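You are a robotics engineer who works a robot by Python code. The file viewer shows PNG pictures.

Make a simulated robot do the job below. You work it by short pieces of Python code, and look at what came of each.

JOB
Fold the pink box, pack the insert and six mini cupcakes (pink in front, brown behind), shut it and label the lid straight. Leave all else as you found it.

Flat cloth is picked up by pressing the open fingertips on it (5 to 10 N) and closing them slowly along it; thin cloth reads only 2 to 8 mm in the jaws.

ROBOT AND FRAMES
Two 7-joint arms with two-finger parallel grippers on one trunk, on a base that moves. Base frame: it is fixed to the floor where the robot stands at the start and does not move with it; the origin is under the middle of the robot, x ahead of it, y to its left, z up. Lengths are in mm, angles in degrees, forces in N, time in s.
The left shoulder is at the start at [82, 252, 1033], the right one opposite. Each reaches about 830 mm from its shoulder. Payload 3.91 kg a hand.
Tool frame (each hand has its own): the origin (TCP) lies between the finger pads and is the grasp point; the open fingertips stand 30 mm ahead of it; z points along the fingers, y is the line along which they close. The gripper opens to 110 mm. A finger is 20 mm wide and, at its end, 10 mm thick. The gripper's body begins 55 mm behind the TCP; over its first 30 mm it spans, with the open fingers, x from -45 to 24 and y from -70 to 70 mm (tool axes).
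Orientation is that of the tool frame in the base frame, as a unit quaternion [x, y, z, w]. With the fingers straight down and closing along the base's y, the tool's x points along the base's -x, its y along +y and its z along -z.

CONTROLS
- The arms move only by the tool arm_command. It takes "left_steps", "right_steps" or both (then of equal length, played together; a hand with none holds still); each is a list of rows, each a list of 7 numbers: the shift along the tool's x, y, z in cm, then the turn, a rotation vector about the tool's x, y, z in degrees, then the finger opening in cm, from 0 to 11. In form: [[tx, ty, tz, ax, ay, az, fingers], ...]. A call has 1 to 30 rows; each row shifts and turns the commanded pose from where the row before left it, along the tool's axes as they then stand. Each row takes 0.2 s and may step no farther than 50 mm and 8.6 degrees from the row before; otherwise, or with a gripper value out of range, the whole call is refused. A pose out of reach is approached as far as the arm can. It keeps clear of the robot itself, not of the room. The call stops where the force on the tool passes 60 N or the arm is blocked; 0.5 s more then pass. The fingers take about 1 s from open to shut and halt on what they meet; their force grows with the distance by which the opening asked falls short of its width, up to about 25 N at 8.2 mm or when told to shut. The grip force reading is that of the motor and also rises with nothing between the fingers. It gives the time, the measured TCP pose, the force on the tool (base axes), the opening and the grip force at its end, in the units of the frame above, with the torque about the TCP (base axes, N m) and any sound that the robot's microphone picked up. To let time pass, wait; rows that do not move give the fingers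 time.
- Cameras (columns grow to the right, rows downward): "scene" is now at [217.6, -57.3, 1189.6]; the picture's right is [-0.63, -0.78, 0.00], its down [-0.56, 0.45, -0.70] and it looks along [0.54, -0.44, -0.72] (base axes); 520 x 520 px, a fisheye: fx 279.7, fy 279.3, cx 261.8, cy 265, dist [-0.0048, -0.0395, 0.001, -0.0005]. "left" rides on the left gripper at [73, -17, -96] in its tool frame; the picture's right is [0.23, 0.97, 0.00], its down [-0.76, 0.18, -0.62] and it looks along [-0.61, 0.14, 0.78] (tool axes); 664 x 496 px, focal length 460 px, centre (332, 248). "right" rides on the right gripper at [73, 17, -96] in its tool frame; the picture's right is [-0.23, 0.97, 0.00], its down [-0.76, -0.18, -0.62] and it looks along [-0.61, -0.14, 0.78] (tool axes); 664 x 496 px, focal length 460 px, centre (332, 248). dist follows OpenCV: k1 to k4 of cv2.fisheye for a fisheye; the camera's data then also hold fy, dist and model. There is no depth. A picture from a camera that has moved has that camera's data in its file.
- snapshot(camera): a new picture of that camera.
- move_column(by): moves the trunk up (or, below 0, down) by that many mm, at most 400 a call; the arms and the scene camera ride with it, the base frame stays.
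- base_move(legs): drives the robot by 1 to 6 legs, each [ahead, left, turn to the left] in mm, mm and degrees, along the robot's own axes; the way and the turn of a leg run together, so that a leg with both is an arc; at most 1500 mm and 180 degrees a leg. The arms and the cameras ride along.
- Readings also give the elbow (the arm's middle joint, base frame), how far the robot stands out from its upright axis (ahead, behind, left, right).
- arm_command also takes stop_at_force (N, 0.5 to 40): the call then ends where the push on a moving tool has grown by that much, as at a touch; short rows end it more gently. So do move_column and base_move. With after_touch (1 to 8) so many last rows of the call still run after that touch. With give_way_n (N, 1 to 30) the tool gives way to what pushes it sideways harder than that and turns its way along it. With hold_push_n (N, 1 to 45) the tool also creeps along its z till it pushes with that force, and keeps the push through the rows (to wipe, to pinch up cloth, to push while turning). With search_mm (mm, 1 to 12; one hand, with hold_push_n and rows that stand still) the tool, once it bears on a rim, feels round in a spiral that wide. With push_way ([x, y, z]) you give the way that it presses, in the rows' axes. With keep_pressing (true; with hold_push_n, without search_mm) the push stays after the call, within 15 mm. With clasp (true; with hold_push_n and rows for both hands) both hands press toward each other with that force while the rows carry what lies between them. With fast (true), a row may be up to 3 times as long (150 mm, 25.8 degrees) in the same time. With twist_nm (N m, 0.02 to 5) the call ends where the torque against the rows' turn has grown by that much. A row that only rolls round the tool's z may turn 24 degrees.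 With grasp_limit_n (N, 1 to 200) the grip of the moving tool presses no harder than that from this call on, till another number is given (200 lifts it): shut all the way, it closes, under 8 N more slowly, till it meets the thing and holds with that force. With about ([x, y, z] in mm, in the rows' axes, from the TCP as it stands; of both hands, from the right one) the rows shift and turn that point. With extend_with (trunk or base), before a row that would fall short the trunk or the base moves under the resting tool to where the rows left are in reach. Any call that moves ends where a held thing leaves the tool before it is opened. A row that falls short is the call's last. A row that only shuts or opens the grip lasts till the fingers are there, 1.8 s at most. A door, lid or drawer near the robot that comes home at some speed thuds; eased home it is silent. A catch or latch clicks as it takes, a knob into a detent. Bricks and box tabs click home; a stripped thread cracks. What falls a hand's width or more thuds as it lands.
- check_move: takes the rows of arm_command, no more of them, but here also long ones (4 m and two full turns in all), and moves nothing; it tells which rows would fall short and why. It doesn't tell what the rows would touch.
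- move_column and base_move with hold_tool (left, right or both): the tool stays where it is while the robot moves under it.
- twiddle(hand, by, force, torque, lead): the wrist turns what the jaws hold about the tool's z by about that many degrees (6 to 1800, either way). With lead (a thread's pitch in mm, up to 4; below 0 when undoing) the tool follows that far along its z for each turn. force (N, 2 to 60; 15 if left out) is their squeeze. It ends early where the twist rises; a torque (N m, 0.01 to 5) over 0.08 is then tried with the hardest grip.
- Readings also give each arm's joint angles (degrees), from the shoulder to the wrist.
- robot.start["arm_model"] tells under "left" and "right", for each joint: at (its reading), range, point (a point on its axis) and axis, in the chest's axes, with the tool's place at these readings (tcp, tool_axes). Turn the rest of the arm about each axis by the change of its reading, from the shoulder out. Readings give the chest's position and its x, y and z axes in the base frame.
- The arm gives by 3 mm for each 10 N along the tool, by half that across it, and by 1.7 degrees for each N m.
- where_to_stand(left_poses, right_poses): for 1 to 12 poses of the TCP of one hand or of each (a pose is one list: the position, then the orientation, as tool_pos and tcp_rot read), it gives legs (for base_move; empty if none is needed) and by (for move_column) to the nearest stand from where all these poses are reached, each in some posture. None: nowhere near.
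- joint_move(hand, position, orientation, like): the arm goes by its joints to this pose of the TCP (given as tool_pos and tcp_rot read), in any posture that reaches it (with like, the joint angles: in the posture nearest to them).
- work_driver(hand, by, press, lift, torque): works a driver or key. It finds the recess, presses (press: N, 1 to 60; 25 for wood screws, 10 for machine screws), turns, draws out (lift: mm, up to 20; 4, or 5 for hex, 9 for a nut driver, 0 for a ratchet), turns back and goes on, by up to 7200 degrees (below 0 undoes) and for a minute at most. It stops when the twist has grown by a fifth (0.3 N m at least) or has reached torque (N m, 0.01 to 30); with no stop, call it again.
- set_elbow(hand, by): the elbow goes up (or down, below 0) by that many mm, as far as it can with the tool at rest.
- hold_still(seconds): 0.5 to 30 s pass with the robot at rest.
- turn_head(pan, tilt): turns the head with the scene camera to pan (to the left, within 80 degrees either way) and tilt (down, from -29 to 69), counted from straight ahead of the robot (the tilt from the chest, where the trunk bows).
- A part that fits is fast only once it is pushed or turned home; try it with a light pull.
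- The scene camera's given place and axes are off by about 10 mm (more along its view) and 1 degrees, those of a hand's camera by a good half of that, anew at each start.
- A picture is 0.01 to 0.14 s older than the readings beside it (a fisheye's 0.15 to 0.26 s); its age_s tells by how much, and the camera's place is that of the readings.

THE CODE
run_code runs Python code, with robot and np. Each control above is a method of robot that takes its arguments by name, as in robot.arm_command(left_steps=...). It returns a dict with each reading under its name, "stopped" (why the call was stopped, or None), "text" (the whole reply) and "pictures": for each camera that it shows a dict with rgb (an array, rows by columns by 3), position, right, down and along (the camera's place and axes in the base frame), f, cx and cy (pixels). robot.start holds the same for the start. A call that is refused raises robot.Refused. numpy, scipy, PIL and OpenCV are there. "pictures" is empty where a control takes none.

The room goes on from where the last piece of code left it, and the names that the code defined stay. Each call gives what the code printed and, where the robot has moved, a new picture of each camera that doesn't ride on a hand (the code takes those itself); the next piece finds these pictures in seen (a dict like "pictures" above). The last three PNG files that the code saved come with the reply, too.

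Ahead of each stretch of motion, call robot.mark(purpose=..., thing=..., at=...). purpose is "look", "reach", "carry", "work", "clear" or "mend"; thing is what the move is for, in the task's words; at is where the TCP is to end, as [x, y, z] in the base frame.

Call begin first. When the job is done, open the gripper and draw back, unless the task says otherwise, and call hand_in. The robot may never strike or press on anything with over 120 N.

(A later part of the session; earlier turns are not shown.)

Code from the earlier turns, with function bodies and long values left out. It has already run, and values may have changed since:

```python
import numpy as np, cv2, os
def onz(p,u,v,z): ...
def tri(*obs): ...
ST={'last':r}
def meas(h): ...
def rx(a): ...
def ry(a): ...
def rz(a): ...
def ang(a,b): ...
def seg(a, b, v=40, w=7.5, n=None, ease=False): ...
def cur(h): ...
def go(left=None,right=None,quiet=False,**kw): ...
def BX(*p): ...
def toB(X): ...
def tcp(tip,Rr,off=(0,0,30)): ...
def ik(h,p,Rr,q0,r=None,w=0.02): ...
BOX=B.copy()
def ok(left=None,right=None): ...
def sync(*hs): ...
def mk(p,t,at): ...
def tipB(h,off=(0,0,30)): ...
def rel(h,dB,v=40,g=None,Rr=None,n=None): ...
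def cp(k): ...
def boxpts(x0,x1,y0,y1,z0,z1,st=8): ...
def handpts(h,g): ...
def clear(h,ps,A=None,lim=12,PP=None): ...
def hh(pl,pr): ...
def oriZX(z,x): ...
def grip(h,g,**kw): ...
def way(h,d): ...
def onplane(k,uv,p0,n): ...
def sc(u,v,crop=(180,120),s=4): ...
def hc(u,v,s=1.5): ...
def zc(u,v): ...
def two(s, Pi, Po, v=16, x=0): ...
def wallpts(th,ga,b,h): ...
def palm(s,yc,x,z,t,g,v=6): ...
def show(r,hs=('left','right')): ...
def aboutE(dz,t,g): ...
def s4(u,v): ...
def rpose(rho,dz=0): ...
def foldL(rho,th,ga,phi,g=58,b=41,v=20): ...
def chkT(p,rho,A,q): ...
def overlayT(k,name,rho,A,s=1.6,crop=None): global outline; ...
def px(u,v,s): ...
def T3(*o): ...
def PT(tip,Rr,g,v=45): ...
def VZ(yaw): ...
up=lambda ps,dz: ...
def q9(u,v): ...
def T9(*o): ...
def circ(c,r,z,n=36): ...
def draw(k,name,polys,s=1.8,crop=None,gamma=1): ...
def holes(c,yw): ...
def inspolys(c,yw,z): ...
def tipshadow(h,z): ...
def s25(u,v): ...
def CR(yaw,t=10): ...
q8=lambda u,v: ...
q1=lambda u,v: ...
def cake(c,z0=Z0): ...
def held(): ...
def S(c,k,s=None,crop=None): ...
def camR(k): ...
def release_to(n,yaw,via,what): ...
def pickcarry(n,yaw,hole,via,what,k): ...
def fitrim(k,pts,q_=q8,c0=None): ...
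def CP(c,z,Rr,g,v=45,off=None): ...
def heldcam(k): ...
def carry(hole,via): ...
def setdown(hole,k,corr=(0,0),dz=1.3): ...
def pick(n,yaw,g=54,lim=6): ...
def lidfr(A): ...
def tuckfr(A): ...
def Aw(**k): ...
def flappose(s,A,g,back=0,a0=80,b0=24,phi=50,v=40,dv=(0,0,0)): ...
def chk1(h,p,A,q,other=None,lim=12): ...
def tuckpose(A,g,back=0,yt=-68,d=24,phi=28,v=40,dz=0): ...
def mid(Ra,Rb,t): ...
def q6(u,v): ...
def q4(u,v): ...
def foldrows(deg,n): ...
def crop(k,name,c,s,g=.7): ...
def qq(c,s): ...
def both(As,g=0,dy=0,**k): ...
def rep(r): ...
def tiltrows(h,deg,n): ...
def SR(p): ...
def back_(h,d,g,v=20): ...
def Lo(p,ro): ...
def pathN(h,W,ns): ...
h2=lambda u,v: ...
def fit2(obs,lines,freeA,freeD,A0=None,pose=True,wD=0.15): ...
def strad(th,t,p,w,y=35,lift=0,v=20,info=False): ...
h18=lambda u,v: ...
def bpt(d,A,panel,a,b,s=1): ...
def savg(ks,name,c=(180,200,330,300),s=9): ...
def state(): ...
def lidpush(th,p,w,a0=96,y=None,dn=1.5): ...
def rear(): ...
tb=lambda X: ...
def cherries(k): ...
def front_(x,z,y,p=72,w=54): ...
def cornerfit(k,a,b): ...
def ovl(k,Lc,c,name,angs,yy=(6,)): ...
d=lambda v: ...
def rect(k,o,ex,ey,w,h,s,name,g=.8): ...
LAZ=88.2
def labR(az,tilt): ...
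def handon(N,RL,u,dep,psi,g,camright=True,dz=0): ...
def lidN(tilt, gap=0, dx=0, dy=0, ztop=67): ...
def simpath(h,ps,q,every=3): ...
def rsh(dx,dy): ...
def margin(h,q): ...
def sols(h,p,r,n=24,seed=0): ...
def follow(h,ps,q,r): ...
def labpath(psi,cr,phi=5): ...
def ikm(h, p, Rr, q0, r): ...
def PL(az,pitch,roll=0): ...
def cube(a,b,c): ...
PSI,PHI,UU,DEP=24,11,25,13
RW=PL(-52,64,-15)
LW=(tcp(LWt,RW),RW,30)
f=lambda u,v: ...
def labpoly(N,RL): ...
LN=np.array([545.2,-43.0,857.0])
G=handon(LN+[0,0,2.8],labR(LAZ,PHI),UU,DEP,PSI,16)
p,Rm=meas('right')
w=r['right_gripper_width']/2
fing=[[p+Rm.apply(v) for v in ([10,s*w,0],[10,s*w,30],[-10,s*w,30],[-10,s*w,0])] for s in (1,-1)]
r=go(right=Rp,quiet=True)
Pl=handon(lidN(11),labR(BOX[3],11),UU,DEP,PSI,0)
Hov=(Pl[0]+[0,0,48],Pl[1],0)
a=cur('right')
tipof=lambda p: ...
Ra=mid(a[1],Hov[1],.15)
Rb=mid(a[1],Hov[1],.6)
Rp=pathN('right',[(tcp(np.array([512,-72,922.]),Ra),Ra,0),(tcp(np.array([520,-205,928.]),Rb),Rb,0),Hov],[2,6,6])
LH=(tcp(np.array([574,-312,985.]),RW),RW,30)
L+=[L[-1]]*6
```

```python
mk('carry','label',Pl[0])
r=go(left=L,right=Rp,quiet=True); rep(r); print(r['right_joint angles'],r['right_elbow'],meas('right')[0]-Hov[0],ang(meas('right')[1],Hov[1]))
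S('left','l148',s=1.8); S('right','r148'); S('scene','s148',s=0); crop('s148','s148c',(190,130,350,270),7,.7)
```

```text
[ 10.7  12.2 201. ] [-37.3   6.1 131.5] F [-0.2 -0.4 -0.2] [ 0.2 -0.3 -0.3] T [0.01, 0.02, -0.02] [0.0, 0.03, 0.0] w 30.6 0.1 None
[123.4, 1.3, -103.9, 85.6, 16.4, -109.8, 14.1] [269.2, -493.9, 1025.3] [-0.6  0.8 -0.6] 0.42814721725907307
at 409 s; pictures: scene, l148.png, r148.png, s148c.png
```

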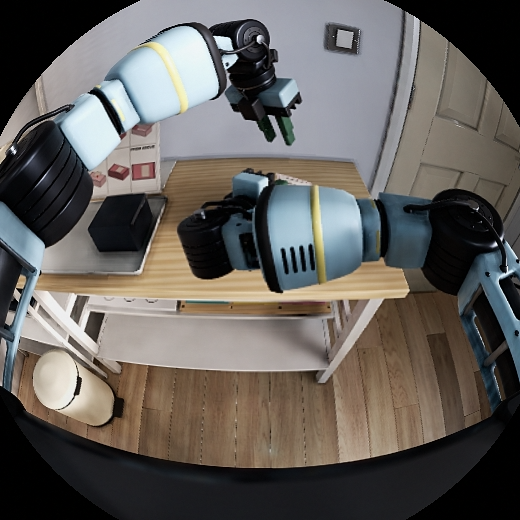

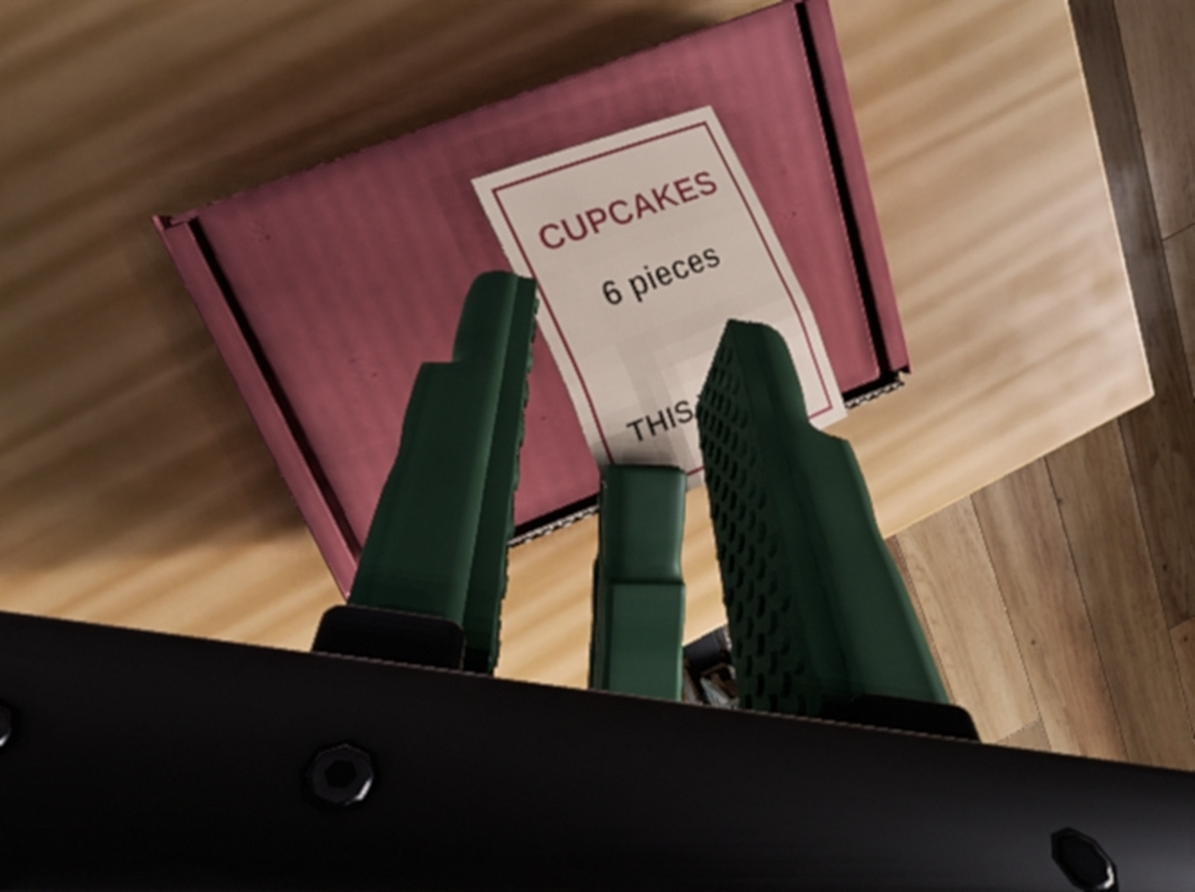

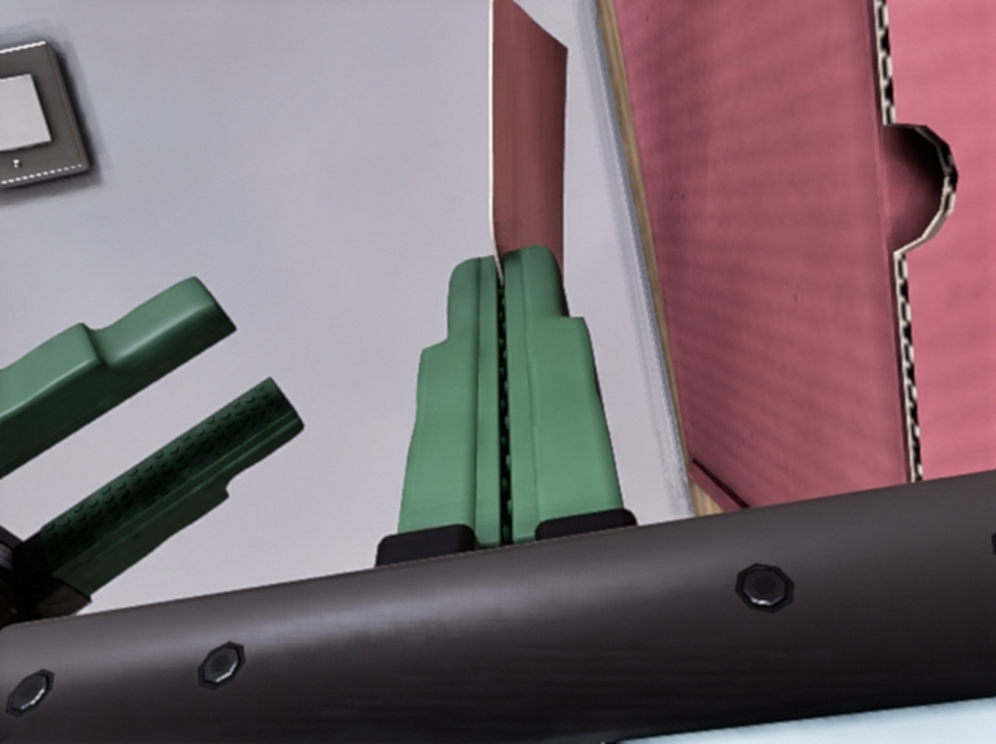

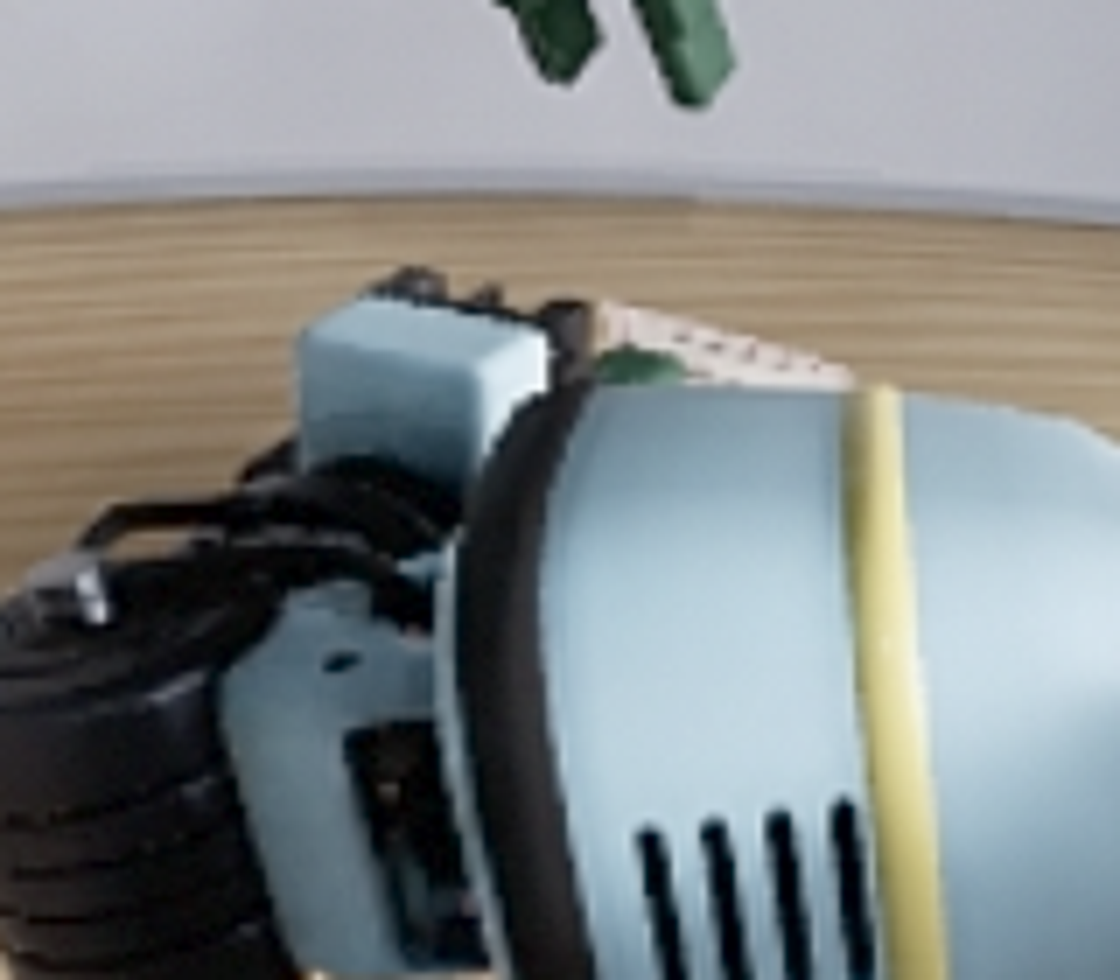

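```python
crop('l148','l148a',(240,40,500,300),4.5,.8)
f=lambda u,v:px(u,v,1.8); g_=lambda u,v:px(u,v,1.5)
C={}
for nm,uv in (('BL',(152,215)),('FR',(909,371))):
    X=onz(cp('l148'),*f(*uv),783+69.3); print(nm,np.round(X,1),np.round(toB(X),1))
X,e=tri((cp('l148'),*f(711,106)),(cp('r148'),*g_(567,48))); print('far right',np.round(toB(X),1),e)
X,e=tri((cp('l148'),*f(472,180)),(cp('r148'),*g_(564,290))); print('far left',np.round(toB(X),1),e)
for z in (90,95,100,105):
    a=toB(onz(cp('l148'),*f(711,106),783+z)); b=toB(onz(cp('l148'),*f(472,180),783+z)); print(z,np.round(a,1),np.round(b,1),round(float(np.linalg.norm(a-b)),1),round(float(np.degrees(np.arctan2(a[0]-b[0],b[1]-a[1]))),2))
for z in (132,134,136): print('near right',np.round(toB(onz(cp('l148'),*f(847,415),783+z)),1))
print('expected near right',np.round(toB(lidN(11)+[0,0,48]+labR(BOX[3],11).apply([0,-38.1,0])),1))
print('tip by left cam',np.round(toB(onz(cp('l148'),*f(645,465),783+131.5+7)),1),np.round(tipB('right',(0,-7,30)),1))
```

```text
BL [ 642.1 -225.7  852.3] [ 67.  108.3  69.3]
FR [ 483.  -424.   852.3] [ -66.6 -107.9   69.3]
far right [ 42.9 -52.6  93.7] [0.5, 0.5]
far left [ 45.5  21.3 108.5] [0.6, 0.6]
90 [ 42.9 -54.5  90. ] [46.  19.3 90. ] 73.9 -2.42
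95 [ 42.8 -52.7  95. ] [45.9 19.7 95. ] 72.4 -2.42
100 [ 42.8 -50.8 100. ] [ 45.7  20.  100. ] 70.9 -2.42
105 [ 42.7 -49.  105. ] [ 45.6  20.4 105. ] 69.4 -2.42
near right [-47.1 -53.2 132. ]
near right [-46.2 -52.3 134. ]
near right [-45.4 -51.5 136. ]
expected near right [-49.4 -57.7 134.4]
tip by left cam [-35.8   6.6 138.5] [-36.    6.1 138.4]
at 409 s; pictures: l148a.png
```

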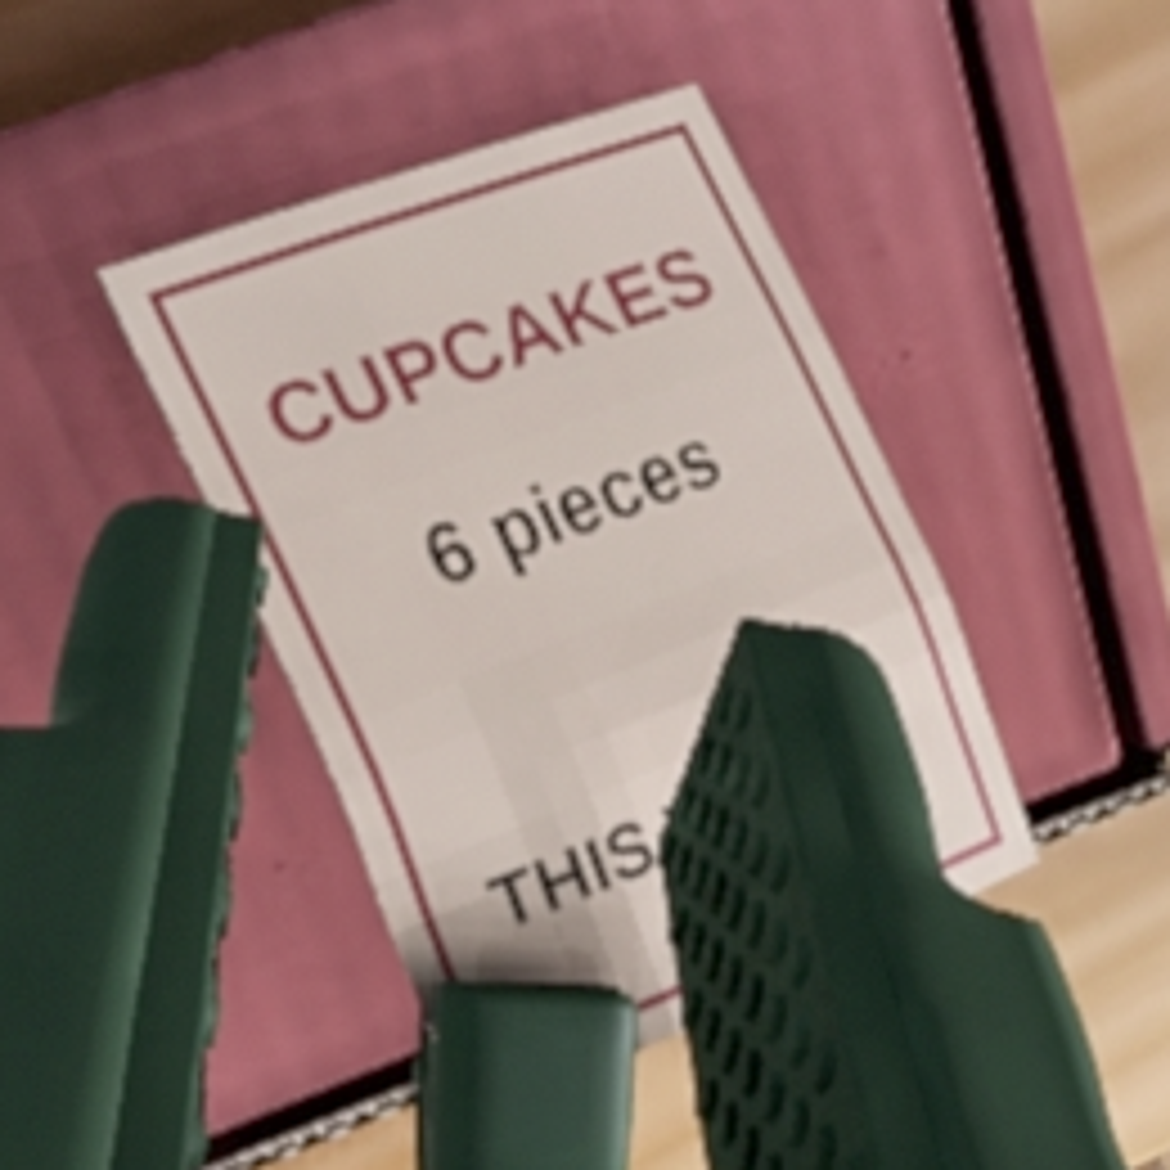

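```python
Q=rz(BOX[3]); sync('right')
R2_=Q*rx(-10)*ry(-4)*Q.inv()*cur('right')[1]
H2=(tcp(BX([-33.6,6.3,98]),R2_),R2_,0); H3=(H2[0]-[0,0,10],R2_,0)
print(clear('right',H3,lim=15)); print(clear('right',(H3[0],H3[1],6),lim=15))
Rp=seg(cur('right'),H2,n=4)
if ok(right=Rp+seg(H2,H3,n=1)):
    mk('carry','label',H3[0])
    r=go(right=Rp,quiet=True); rep(r); print(r['right_joint angles'],r['right_elbow'],ang(meas('right')[1],R2_))
S('left','l149',s=1.8); S('right','r149')
```

```text
{'fing-frontL': 7, 'fing-lidL': 7, 'fing-tuckL': 8, 'fing-frontR': 14, 'fing-lidR': 12, 'fing-tuckR': 12, 'zmin': {'fing': 72, 'body': 13, 'cam': 68}}
{'fing-frontL': 4, 'fing-lidL': 4, 'fing-tuckL': 5, 'fing-frontR': 11, 'fing-lidR': 9, 'fing-tuckR': 9, 'zmin': {'fing': 69, 'body': 13, 'cam': 68}}
[ 10.9  12.6 201.3] [-33.2   5.3 100.1] F [-0.3 -0.4  0.1] [-0.1 -0.4 -1. ] T [-0.01, 0.02, 0.0] [0.03, 0.0, -0.02] w 30.6 0.1 None
[120.6, -1.8, -111.9, 80.7, 11.0, -110.0, 12.4] [266.7, -474.4, 1005.1] 0.22294738450769944
at 410 s; pictures: scene, l149.png, r149.png
```

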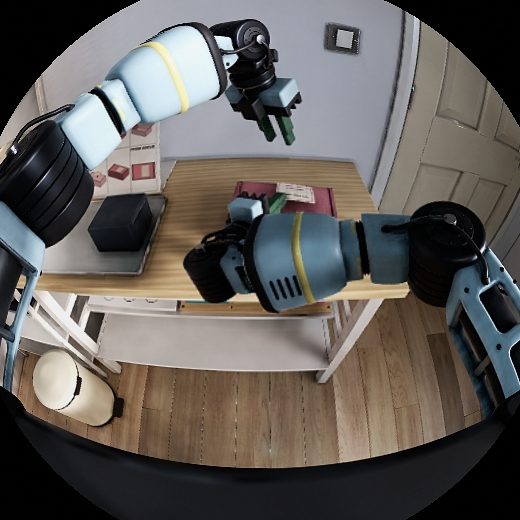

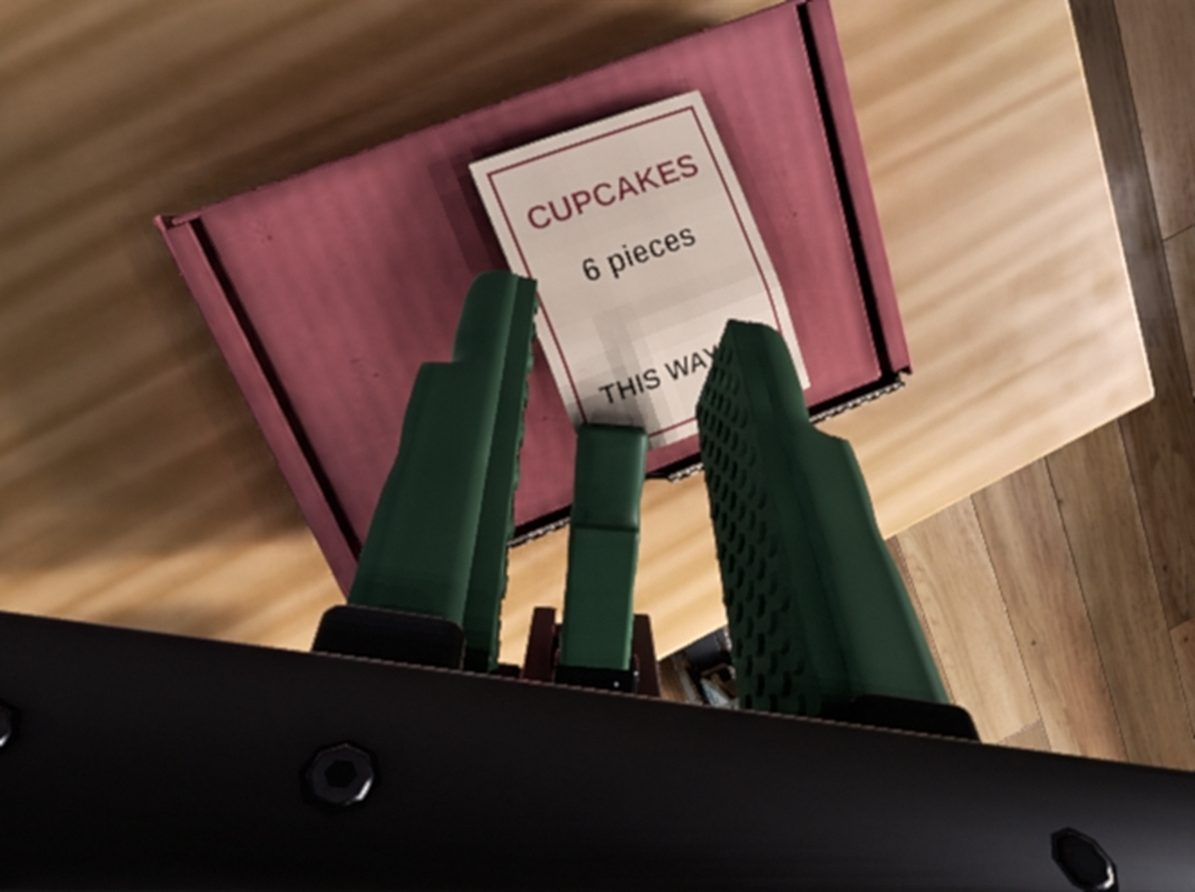

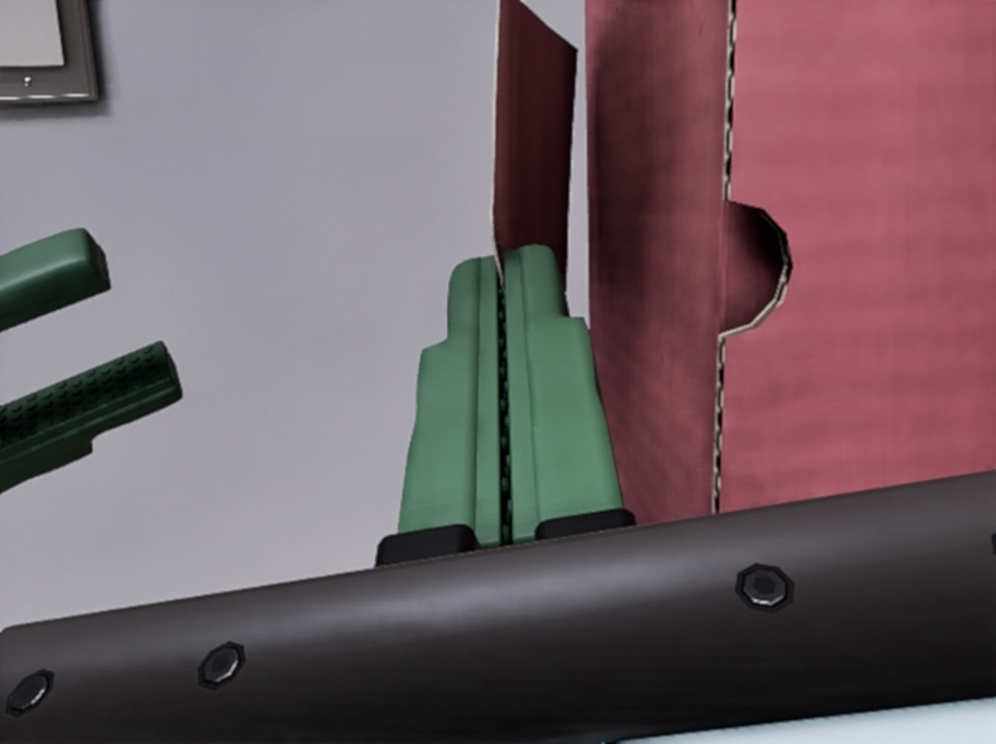

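```python
for nm,uv in (('BL',(154,216)),('FR',(910,371))):
    X=onz(cp('l149'),*f(*uv),783+69.3); print(nm,np.round(toB(X),1))
X,e=tri((cp('l149'),*f(698,90)),(cp('r149'),*g_(577,50))); print('far right',np.round(toB(X),1),e)
X,e=tri((cp('l149'),*f(469,163)),(cp('r149'),*g_(566,295))); print('far left',np.round(toB(X),1),e)
# lid height from the right camera: its back edge and the front crease
for uv in ((586,10),(589,310)): print('hinge',np.round(onplane('r149',g_(*uv),np.array([68.4,0,0]),np.array([1,0,0])),1))
for uv in ((724,20),(715,400)): print('crease',np.round(onplane('r149',g_(*uv),np.array([-62.5,0,0]),np.array([1,0,0])),1))
for z in (96,99,102): print('near right',np.round(toB(onz(cp('l149'),*f(809,386),783+z)),1),'near mid',np.round(toB(onz(cp('l149'),*f(662,448),783+z+2)),1),'left edge',np.round(toB(onz(cp('l149'),*f(570,420),783+z)),1))
tgt=[BX([x,y,67]) for x,y in ((49.5,18.3),(49.5,-57.3),(-51.5,-57.3),(-51.5,18.3),(49.5,18.3))]
draw('l149','l149o',[tgt],s=4,crop=(230,30,490,290),gamma=.8)
```

```text
BL [ 66.9 108.4  69.3]
FR [ -66.4 -108.    69.3]
far right [ 49.2 -57.4  73.4] [0.2, 0.2]
far left [51.2 18.7 78.1] [0.8, 0.8]
hinge [ 68.4 -73.1  67.5]
hinge [68.4 27.8 67.6]
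crease [-62.5 -39.   65. ]
crease [-62.5  24.8  64.4]
near right [-47.5 -58.7  96. ] near mid [-47.7  -6.2  98. ] left edge [-28.7  17.7  96. ]
near right [-46.5 -57.5  99. ] near mid [-46.6  -5.7 101. ] left edge [-27.9  18.   99. ]
near right [-45.4 -56.3 102. ] near mid [-45.5  -5.1 104. ] left edge [-27.   18.3 102. ]
at 410 s; pictures: l149o.png
```

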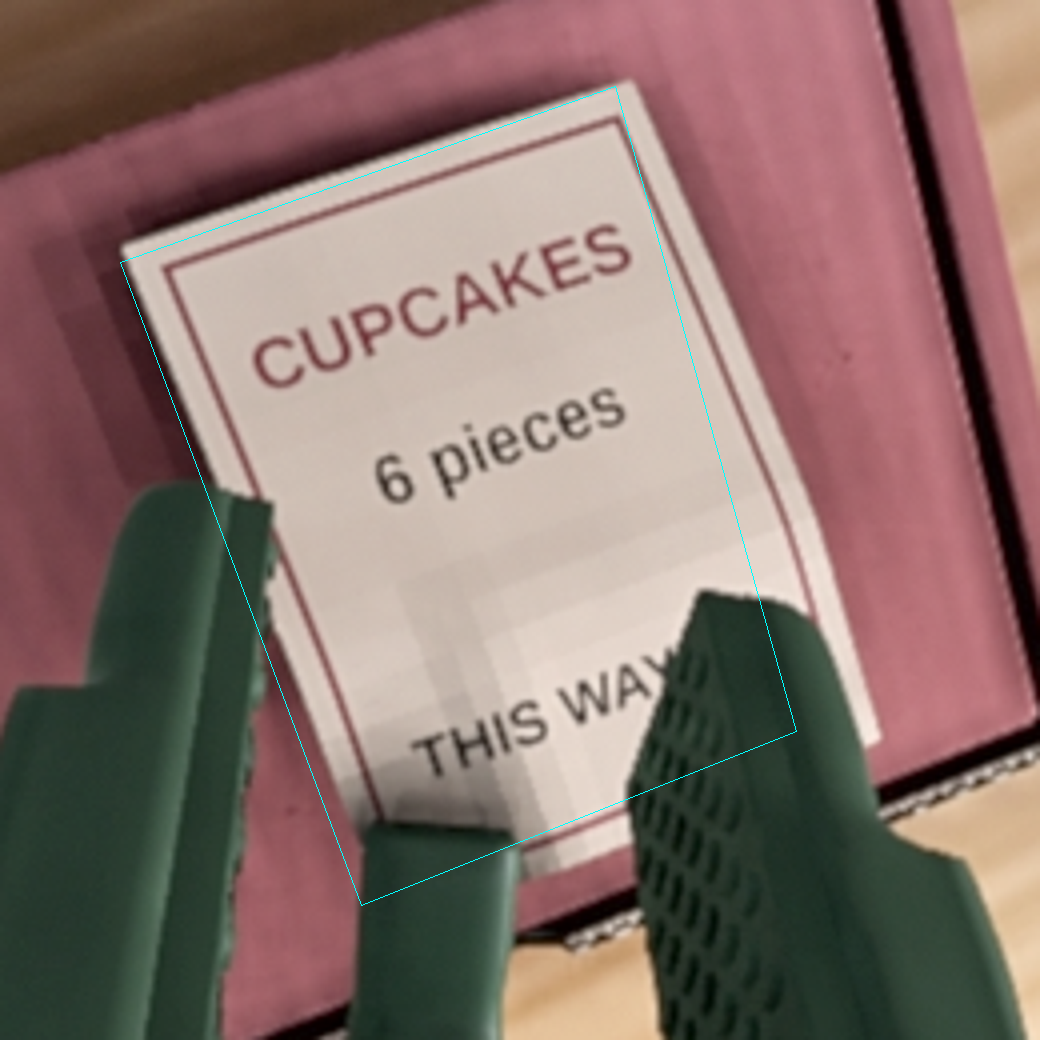

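```python
sync()
tp=tipB('right'); R3_=Q*rx(-2)*Q.inv()*cur('right')[1]
H3=(tcp(BX(tp+[-2.2,0.6,-12.3]),R3_),R3_,0)
zl=lambda x:67.5-(68.4-x)*2.8/131
def dabpose(x,y,h,Rr,g=0): return (tcp(BX([x,y,zl(x)+h]),Rr,(-7,0,30)),Rr,g)
for az,pt in ((-52,64),(-45,66),(-40,68),(-35,68),(-30,66)):
    Rr=PL(az,pt); D0=dabpose(35,-19.5,0,Rr); q_,e=ik('left',D0[0],Rr,np.array(ST['last']['left_joint angles'])); D1=dabpose(33,-45,0,Rr); q2,e2=ik('left',D1[0],Rr,q_)
    print(az,pt,hh(D0,H3),np.round(q_).astype(int).tolist(),e,np.round(q2).astype(int).tolist(),e2)
print(clear('right',H3,lim=10))
```

```text
-52 64 26 [125, -18, -83, 11, -87, 67, -22] 3.1 [125, -20, -87, 11, -84, 65, -20] 7.9
-45 66 29 [125, -19, -85, 11, -89, 67, -13] 4.9 [125, -20, -89, 14, -86, 65, -9] 10.1
-40 68 32 [125, -20, -87, 11, -90, 68, -7] 8.5 [126, -20, -90, 15, -89, 66, -2] 14.1
-35 68 32 [126, -20, -89, 12, -90, 68, -1] 7.8 [126, -20, -90, 16, -91, 66, 4] 13.7
-30 66 30 [126, -20, -90, 13, -92, 67, 6] 2.5 [125, -20, -90, 17, -94, 66, 11] 8.8
{'fing-frontL': 6, 'fing-lidL': 7, 'fing-tuckL': 7, 'zmin': {'fing': 71, 'body': 11, 'cam': 69}}
at 410 s; pictures: none, as the robot has not moved
```

```python
_hp=handpts
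def handpts(h,g):
    parts=_hp(h,g)
    k=boxpts(-13,13,g/2,g/2+18,-55,-42,6)
    cyl=np.array([[46*np.cos(t),46*np.sin(t),z] for t in np.linspace(0,2*np.pi,30) for z in np.arange(-150,-100,8)])
    u=np.random.RandomState(0).randn(500,3);sph=u/np.linalg.norm(u,axis=1)[:,None]*66+[0,0,-190]
    parts['body']=np.vstack([k,k*[1,-1,1],boxpts(-22,24,-70,70,-100,-55),boxpts(-45,-18,-32,32,-100,-55),cyl,sph])
    return parts
for az,pt in ((-52,56),(-45,56),(-38,56),(-45,52),(-38,58),(-32,58)):
    Rr=PL(az,pt); o=[]
    for x,y in ((35,-19.5),(33,-45),(33,6)):
        D0=dabpose(x,y,0,Rr); q_,e=ik('left',D0[0],Rr,np.array(ST['last']['left_joint angles'])); o.append((hh(D0,H3),int(q_[1]),int(q_[3]),e))
    print(az,pt,o)
p,Rm=meas('left')
draw('s143','bodyfit',[cp('s143')['position']*0+ (LW[1].apply(e)+np.array([526.0,-274.2,1009.8])) for e in cube((-22,24),(-70,70),(-100,-55))+cube((-45,-18),(-32,32),(-100,-55))],s=7,crop=(180,50,310,170),gamma=.6)
```

```text
-52 56 [(17, -3, 39, 0.0), (17, -8, 34, 0.0), (20, 1, 45, 0.0)]
-45 56 [(16, -2, 43, 0.0), (17, -7, 38, 0.0), (16, 2, 48, 0.0)]
-38 56 [(16, -2, 45, 0.0), (17, -7, 40, 0.0), (13, 2, 51, 0.0)]
-45 52 [(10, 0, 50, 0.0), (11, -3, 46, 0.0), (10, 5, 54, 0.0)]
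-38 58 [(19, -4, 41, 0.0), (20, -9, 35, 0.0), (16, 0, 47, 0.0)]
-32 58 [(19, -5, 42, 0.0), (20, -10, 36, 0.0), (15, 0, 48, 0.0)]
at 410 s; pictures: bodyfit.png
```

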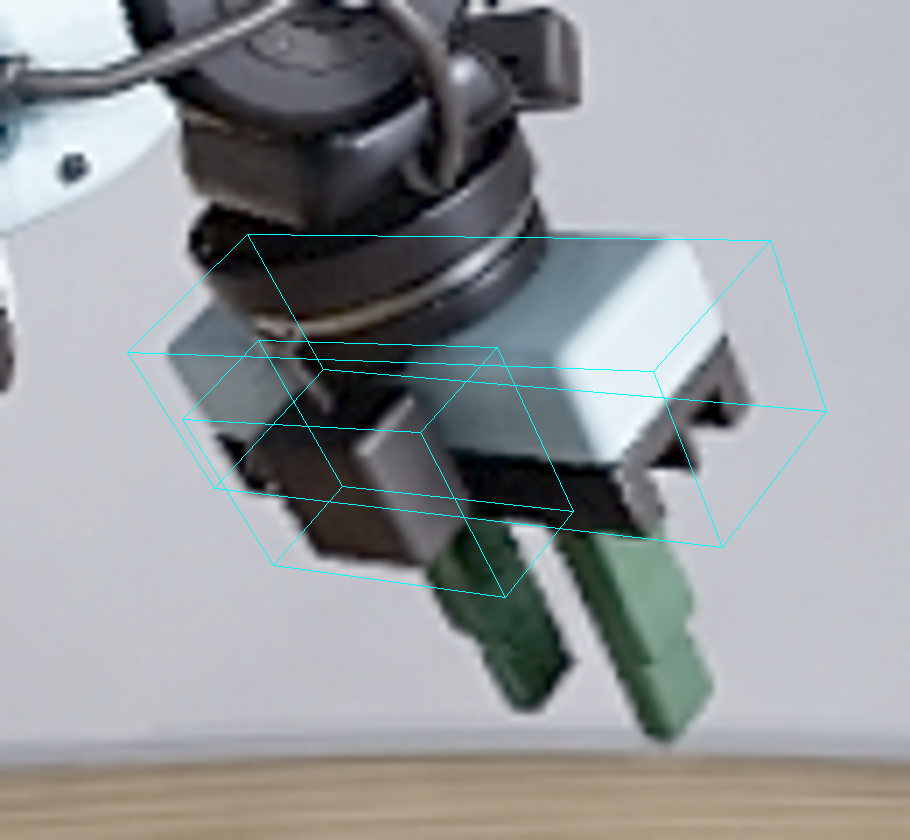

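```python
RD=PL(-45,58); D1=dabpose(36,-19.5,16,RD)
L=seg(cur('left'),D1,n=6); Rp=seg(cur('right'),H3,n=4); Rp+=[Rp[-1]]*2
print([hh(l,r_) for l,r_ in zip(L,Rp)])
if ok(left=L,right=Rp):
    mk('carry','label',H3[0])
    r=go(left=L,right=Rp,quiet=True); rep(r); print(r['left_joint angles'],r['right_joint angles'],[l for l in r['text'].split('\n') if 'sound' in l or 'hear' in l])
S('left','l150',s=0); S('right','r150'); draw('l150','l150o',[tgt],s=1.8,gamma=.8)
```

```text
[78, 68, 61, 59, 52, 33]
[ 41.7 -22.1  86.8] [-36.7   5.3  87.1] F [ 0.5 -0.  -0.2] [ 0.5  0.2 -0.4] T [-0.01, 0.02, -0.04] [0.01, 0.01, 0.02] w 0.1 0.1 None
[124.8, -5.2, -86.6, 38.2, -92.7, 60.8, 1.3] [119.4, -2.6, -113.3, 79.7, 10.1, -110.2, 12.2] []
at 412 s; pictures: scene, r150.png, l150o.png
```

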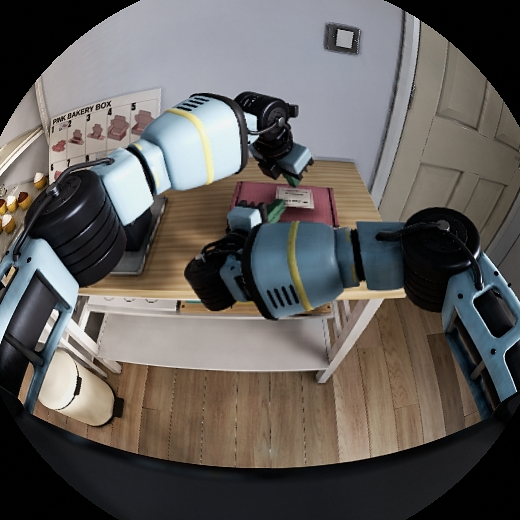

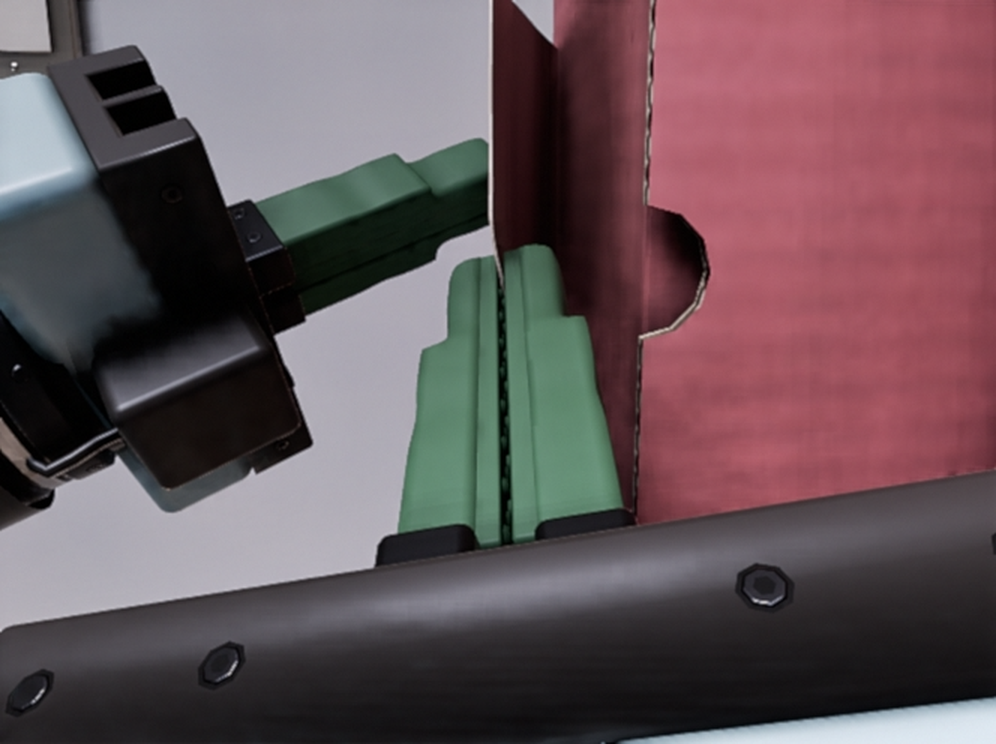

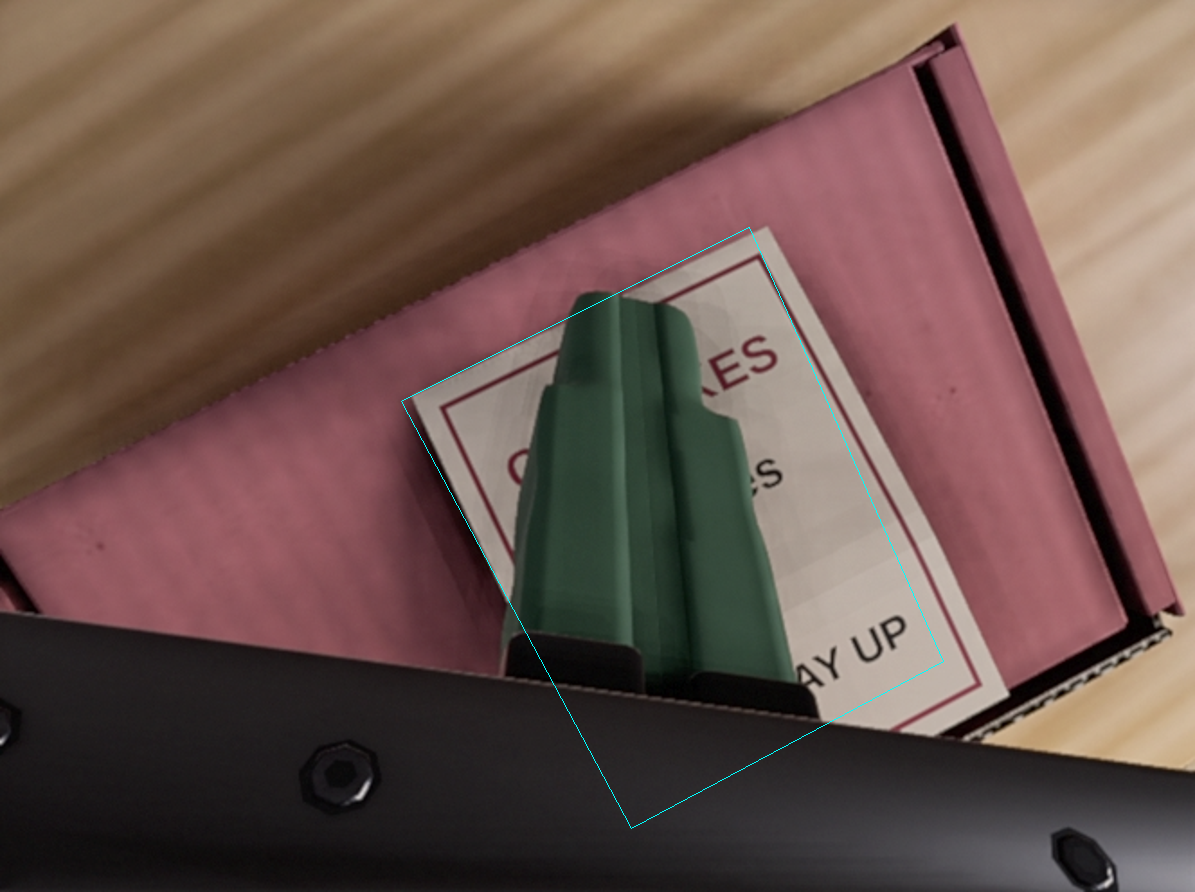

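```python
B=lambda k,uv,z,s=1.8:toB(onz(cp(k),*px(*uv,s),783+z))
BRc,FRc=B('l150',(955,24),69.3),B('l150',(1184,614),69.3); print(BRc,FRc,np.degrees(np.arctan2(*(BRc-FRc)[[1,0]])))
h1,h2_=B('l150',(10,508),67.5),B('l150',(900,64),67.5); print('hinge',h1,h2_,np.degrees(np.arctan2(-(h1-h2_)[0],(h1-h2_)[1])))
a_,b_=B('l150',(412,398),68),B('l150',(767,226),67.6); print('far',a_,b_,np.degrees(np.arctan2(-(a_-b_)[0],(a_-b_)[1])))
for z in (84,87,90): c_=B('l150',(1010,694),z); print('near right',c_,np.degrees(np.arctan2(*(b_-c_)[[1,0]])))
print('lid right edge',B('l150',(912,68),67.5),B('l150',(1127,623),64.7))
```

```text
[  66.5 -109.6   69.3] [ -67.5 -109.8   69.3] 0.047672005273386595
hinge [64.  90.2 67.5] [ 64.5 -97.6  67.5] 0.14299330361015533
far [49.2 16.1 68. ] [ 48.1 -60.4  67.6] -0.7954099736265291
near right [-53.8 -61.1  84. ] 0.3916116900060165
near right [-51.7 -59.9  87. ] -0.288961204235082
near right [-49.5 -58.7  90. ] -0.9996343487717806
lid right edge [ 62.8 -99.5  67.5] [-66.1 -99.8  64.7]
at 412 s; pictures: none, as the robot has not moved
```

```python
sync('left')
L=rel('left',[0,0,-12],n=2); L+=[L[-1]]*6
mk('work','label',L[-1][0]-np.array([0,0,4]))
r=go(left=L,hold_push_n=7,keep_pressing=True,push_way=way('left',[0,0,-1]),quiet=True); rep(r); print(tipB('left',(-7,0,30)),r['left_mean force'],[l for l in r['text'].split('\n') if 'sound' in l or 'hear' in l])
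S('left','l151',s=0); S('right','r151'); draw('l151','l151o',[tgt],s=1.8,gamma=.8)
```

```text
[ 41.  -21.3  73.7] [-35.7   4.4  85.5] F [-1.7 -0.7  7.1] [ 2.9  0.4 -1.8] T [-0.03, 0.01, 0.0] [0.03, 0.1, 0.15] w 0.1 0.1 None
[ 36.3 -17.6  70. ] [-1.15, 0.57, 8.14] []
at 414 s; pictures: scene, r151.png, l151o.png
```

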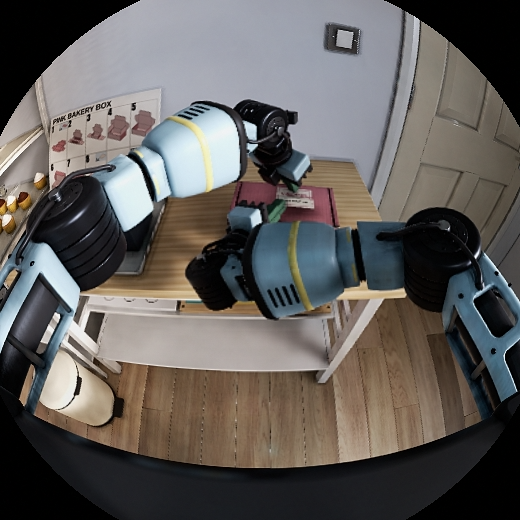

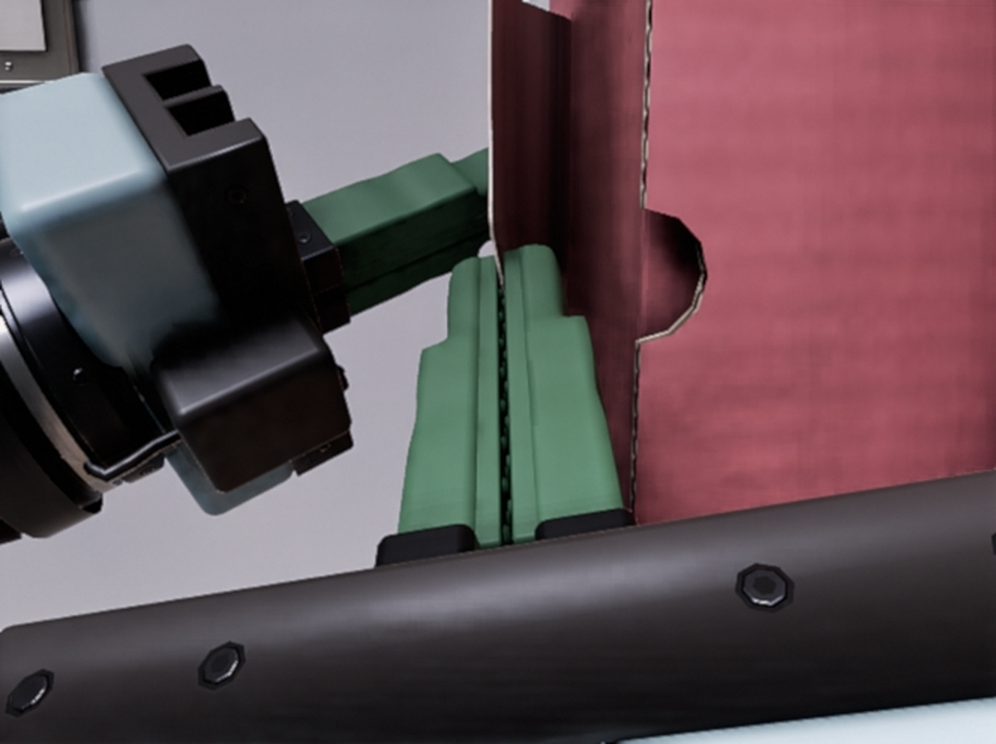

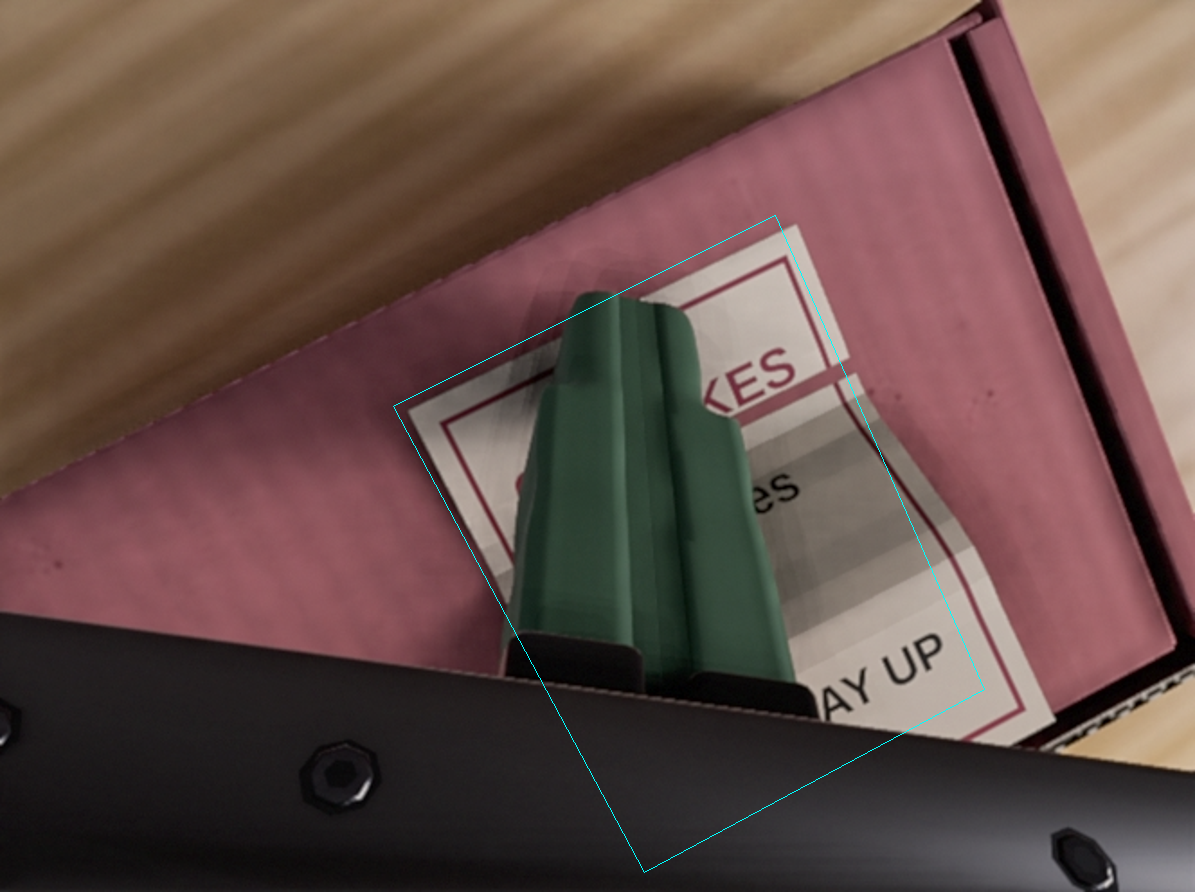

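```python
sync('right'); a=cur('right'); d=lambda v,g:(a[0]+Q.apply(v),a[1],g)
Rend=rz(42)*Q*rx(12)*Q.inv()*a[1]; Rend=mid(Rend,oriZX([np.cos(.2)*np.cos(.35),np.sin(.2)*np.cos(.35),-np.sin(.35)],Rend.apply([1,0,0])),1)
W_=[d([0,0,2],8),d([-13,2,2],8),d([-34,3,4],9),(tcp(np.array([452,-365,905.]),mid(a[1],Rend,.4)),mid(a[1],Rend,.4),25),(tcp(np.array([440,-470,935.]),Rend),Rend,45)]
Rp=pathN('right',W_,[2,2,2,3,4])
for p_ in Rp: print(np.round(toB(tipof(p_))),hh(cur('left'),p_),clear('right',p_,lim=8))
qb=simpath('right',Rp,np.array(ST['last']['right_joint angles']),3); print(ok(right=Rp))
```

```text
[-36.   4.  87.] 21 {'fing-frontL': 3, 'fing-lidL': 4, 'fing-tuckL': 4, 'fing-lidR': 8, 'fing-tuckR': 8, 'zmin': {'fing': 68, 'body': 15, 'cam': 68}}
[-36.   4.  88.] 18 {'fing-frontL': 3, 'fing-lidL': 3, 'fing-tuckL': 3, 'fing-frontR': 8, 'fing-lidR': 7, 'fing-tuckR': 7, 'zmin': {'fing': 67, 'body': 16, 'cam': 69}}
[-42.   5.  88.] 19 {'fing-frontL': 2, 'fing-lidL': 3, 'fing-tuckL': 3, 'fing-frontR': 7, 'zmin': {'fing': 67, 'body': 16, 'cam': 69}}
[-49.   6.  88.] 20 {'fing-frontL': 2, 'fing-lidL': 6, 'fing-tuckL': 6, 'zmin': {'fing': 67, 'body': 16, 'cam': 69}}
[-59.   7.  89.] 24 {'fing-frontL': 7, 'fing-lidL': 7, 'fing-tuckL': 8, 'zmin': {'fing': 68, 'body': 17, 'cam': 70}}
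[-70.   7.  90.] 30 {'fing-frontL': 7, 'zmin': {'fing': 69, 'body': 18, 'cam': 71}}
[-81. -13. 100.] 32 {'zmin': {'fing': 78, 'body': 34, 'cam': 86}}
[-93. -33. 111.] 35 {'zmin': {'fing': 88, 'body': 49, 'cam': 101}}
[-105.  -53.  122.] 40 {'zmin': {'fing': 97, 'body': 65, 'cam': 116}}
[-104.  -80.  129.] 51 {'zmin': {'fing': 104, 'body': 77, 'cam': 126}}
[-103. -106.  137.] 71 {'zmin': {'fing': 109, 'body': 90, 'cam': 136}}
[-103. -132.  144.] 91 {'zmin': {'fing': 115, 'body': 102, 'cam': 145}}
[-104. -159.  152.] 112 {'zmin': {'fing': 121, 'body': 115, 'cam': 154}}
0 [119, -2, -113, 80, 10, -110, 12] 0.0 elb [266, -474, 998] wr [340, -201, 875]
3 [121, -3, -115, 83, 13, -112, 15] 0.0 elb [266, -470, 1007] wr [328, -197, 876]
6 [134, -1, -125, 99, 28, -110, 28] 0.0 elb [265, -482, 1077] wr [284, -231, 899]
9 [146, 21, -128, 127, 19, -94, 28] 0.0 elb [232, -611, 1137] wr [238, -358, 961]
12 [160, 52, -138, 134, 10, -53, 17] 0.0 elb [113, -758, 1148] wr [237, -511, 1010]
True
at 414 s; pictures: scene
```

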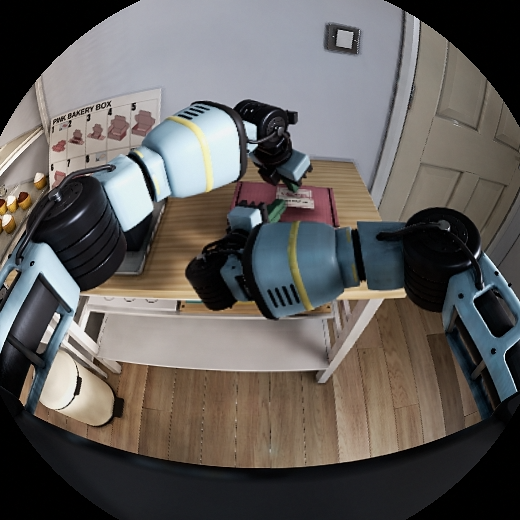

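```python
Rp=pathN('right',W_[:3],[2,2,2])
mk('clear','label',Rp[-1][0])
r=go(right=Rp,quiet=True); rep(r); print(r['right_joint angles'],[l for l in r['text'].split('\n') if 'sound' in l or 'hear' in l])
S('left','l152',s=0); S('right','r152'); draw('l152','l152o',[tgt],s=1.8,gamma=.8)
```

```text
[ 40.9 -21.4  73.3] [-70.9   8.9  91.7] F [-0.4  0.9  7.8] [ 0.1  0.4 -0.4] T [0.02, -0.06, 0.02] [0.0, 0.0, 0.01] w 0.1 8.0 None
[126.7, -6.1, -121.4, 86.3, 23.0, -114.3, 21.6] []
at 416 s; pictures: scene, r152.png, l152o.png
```

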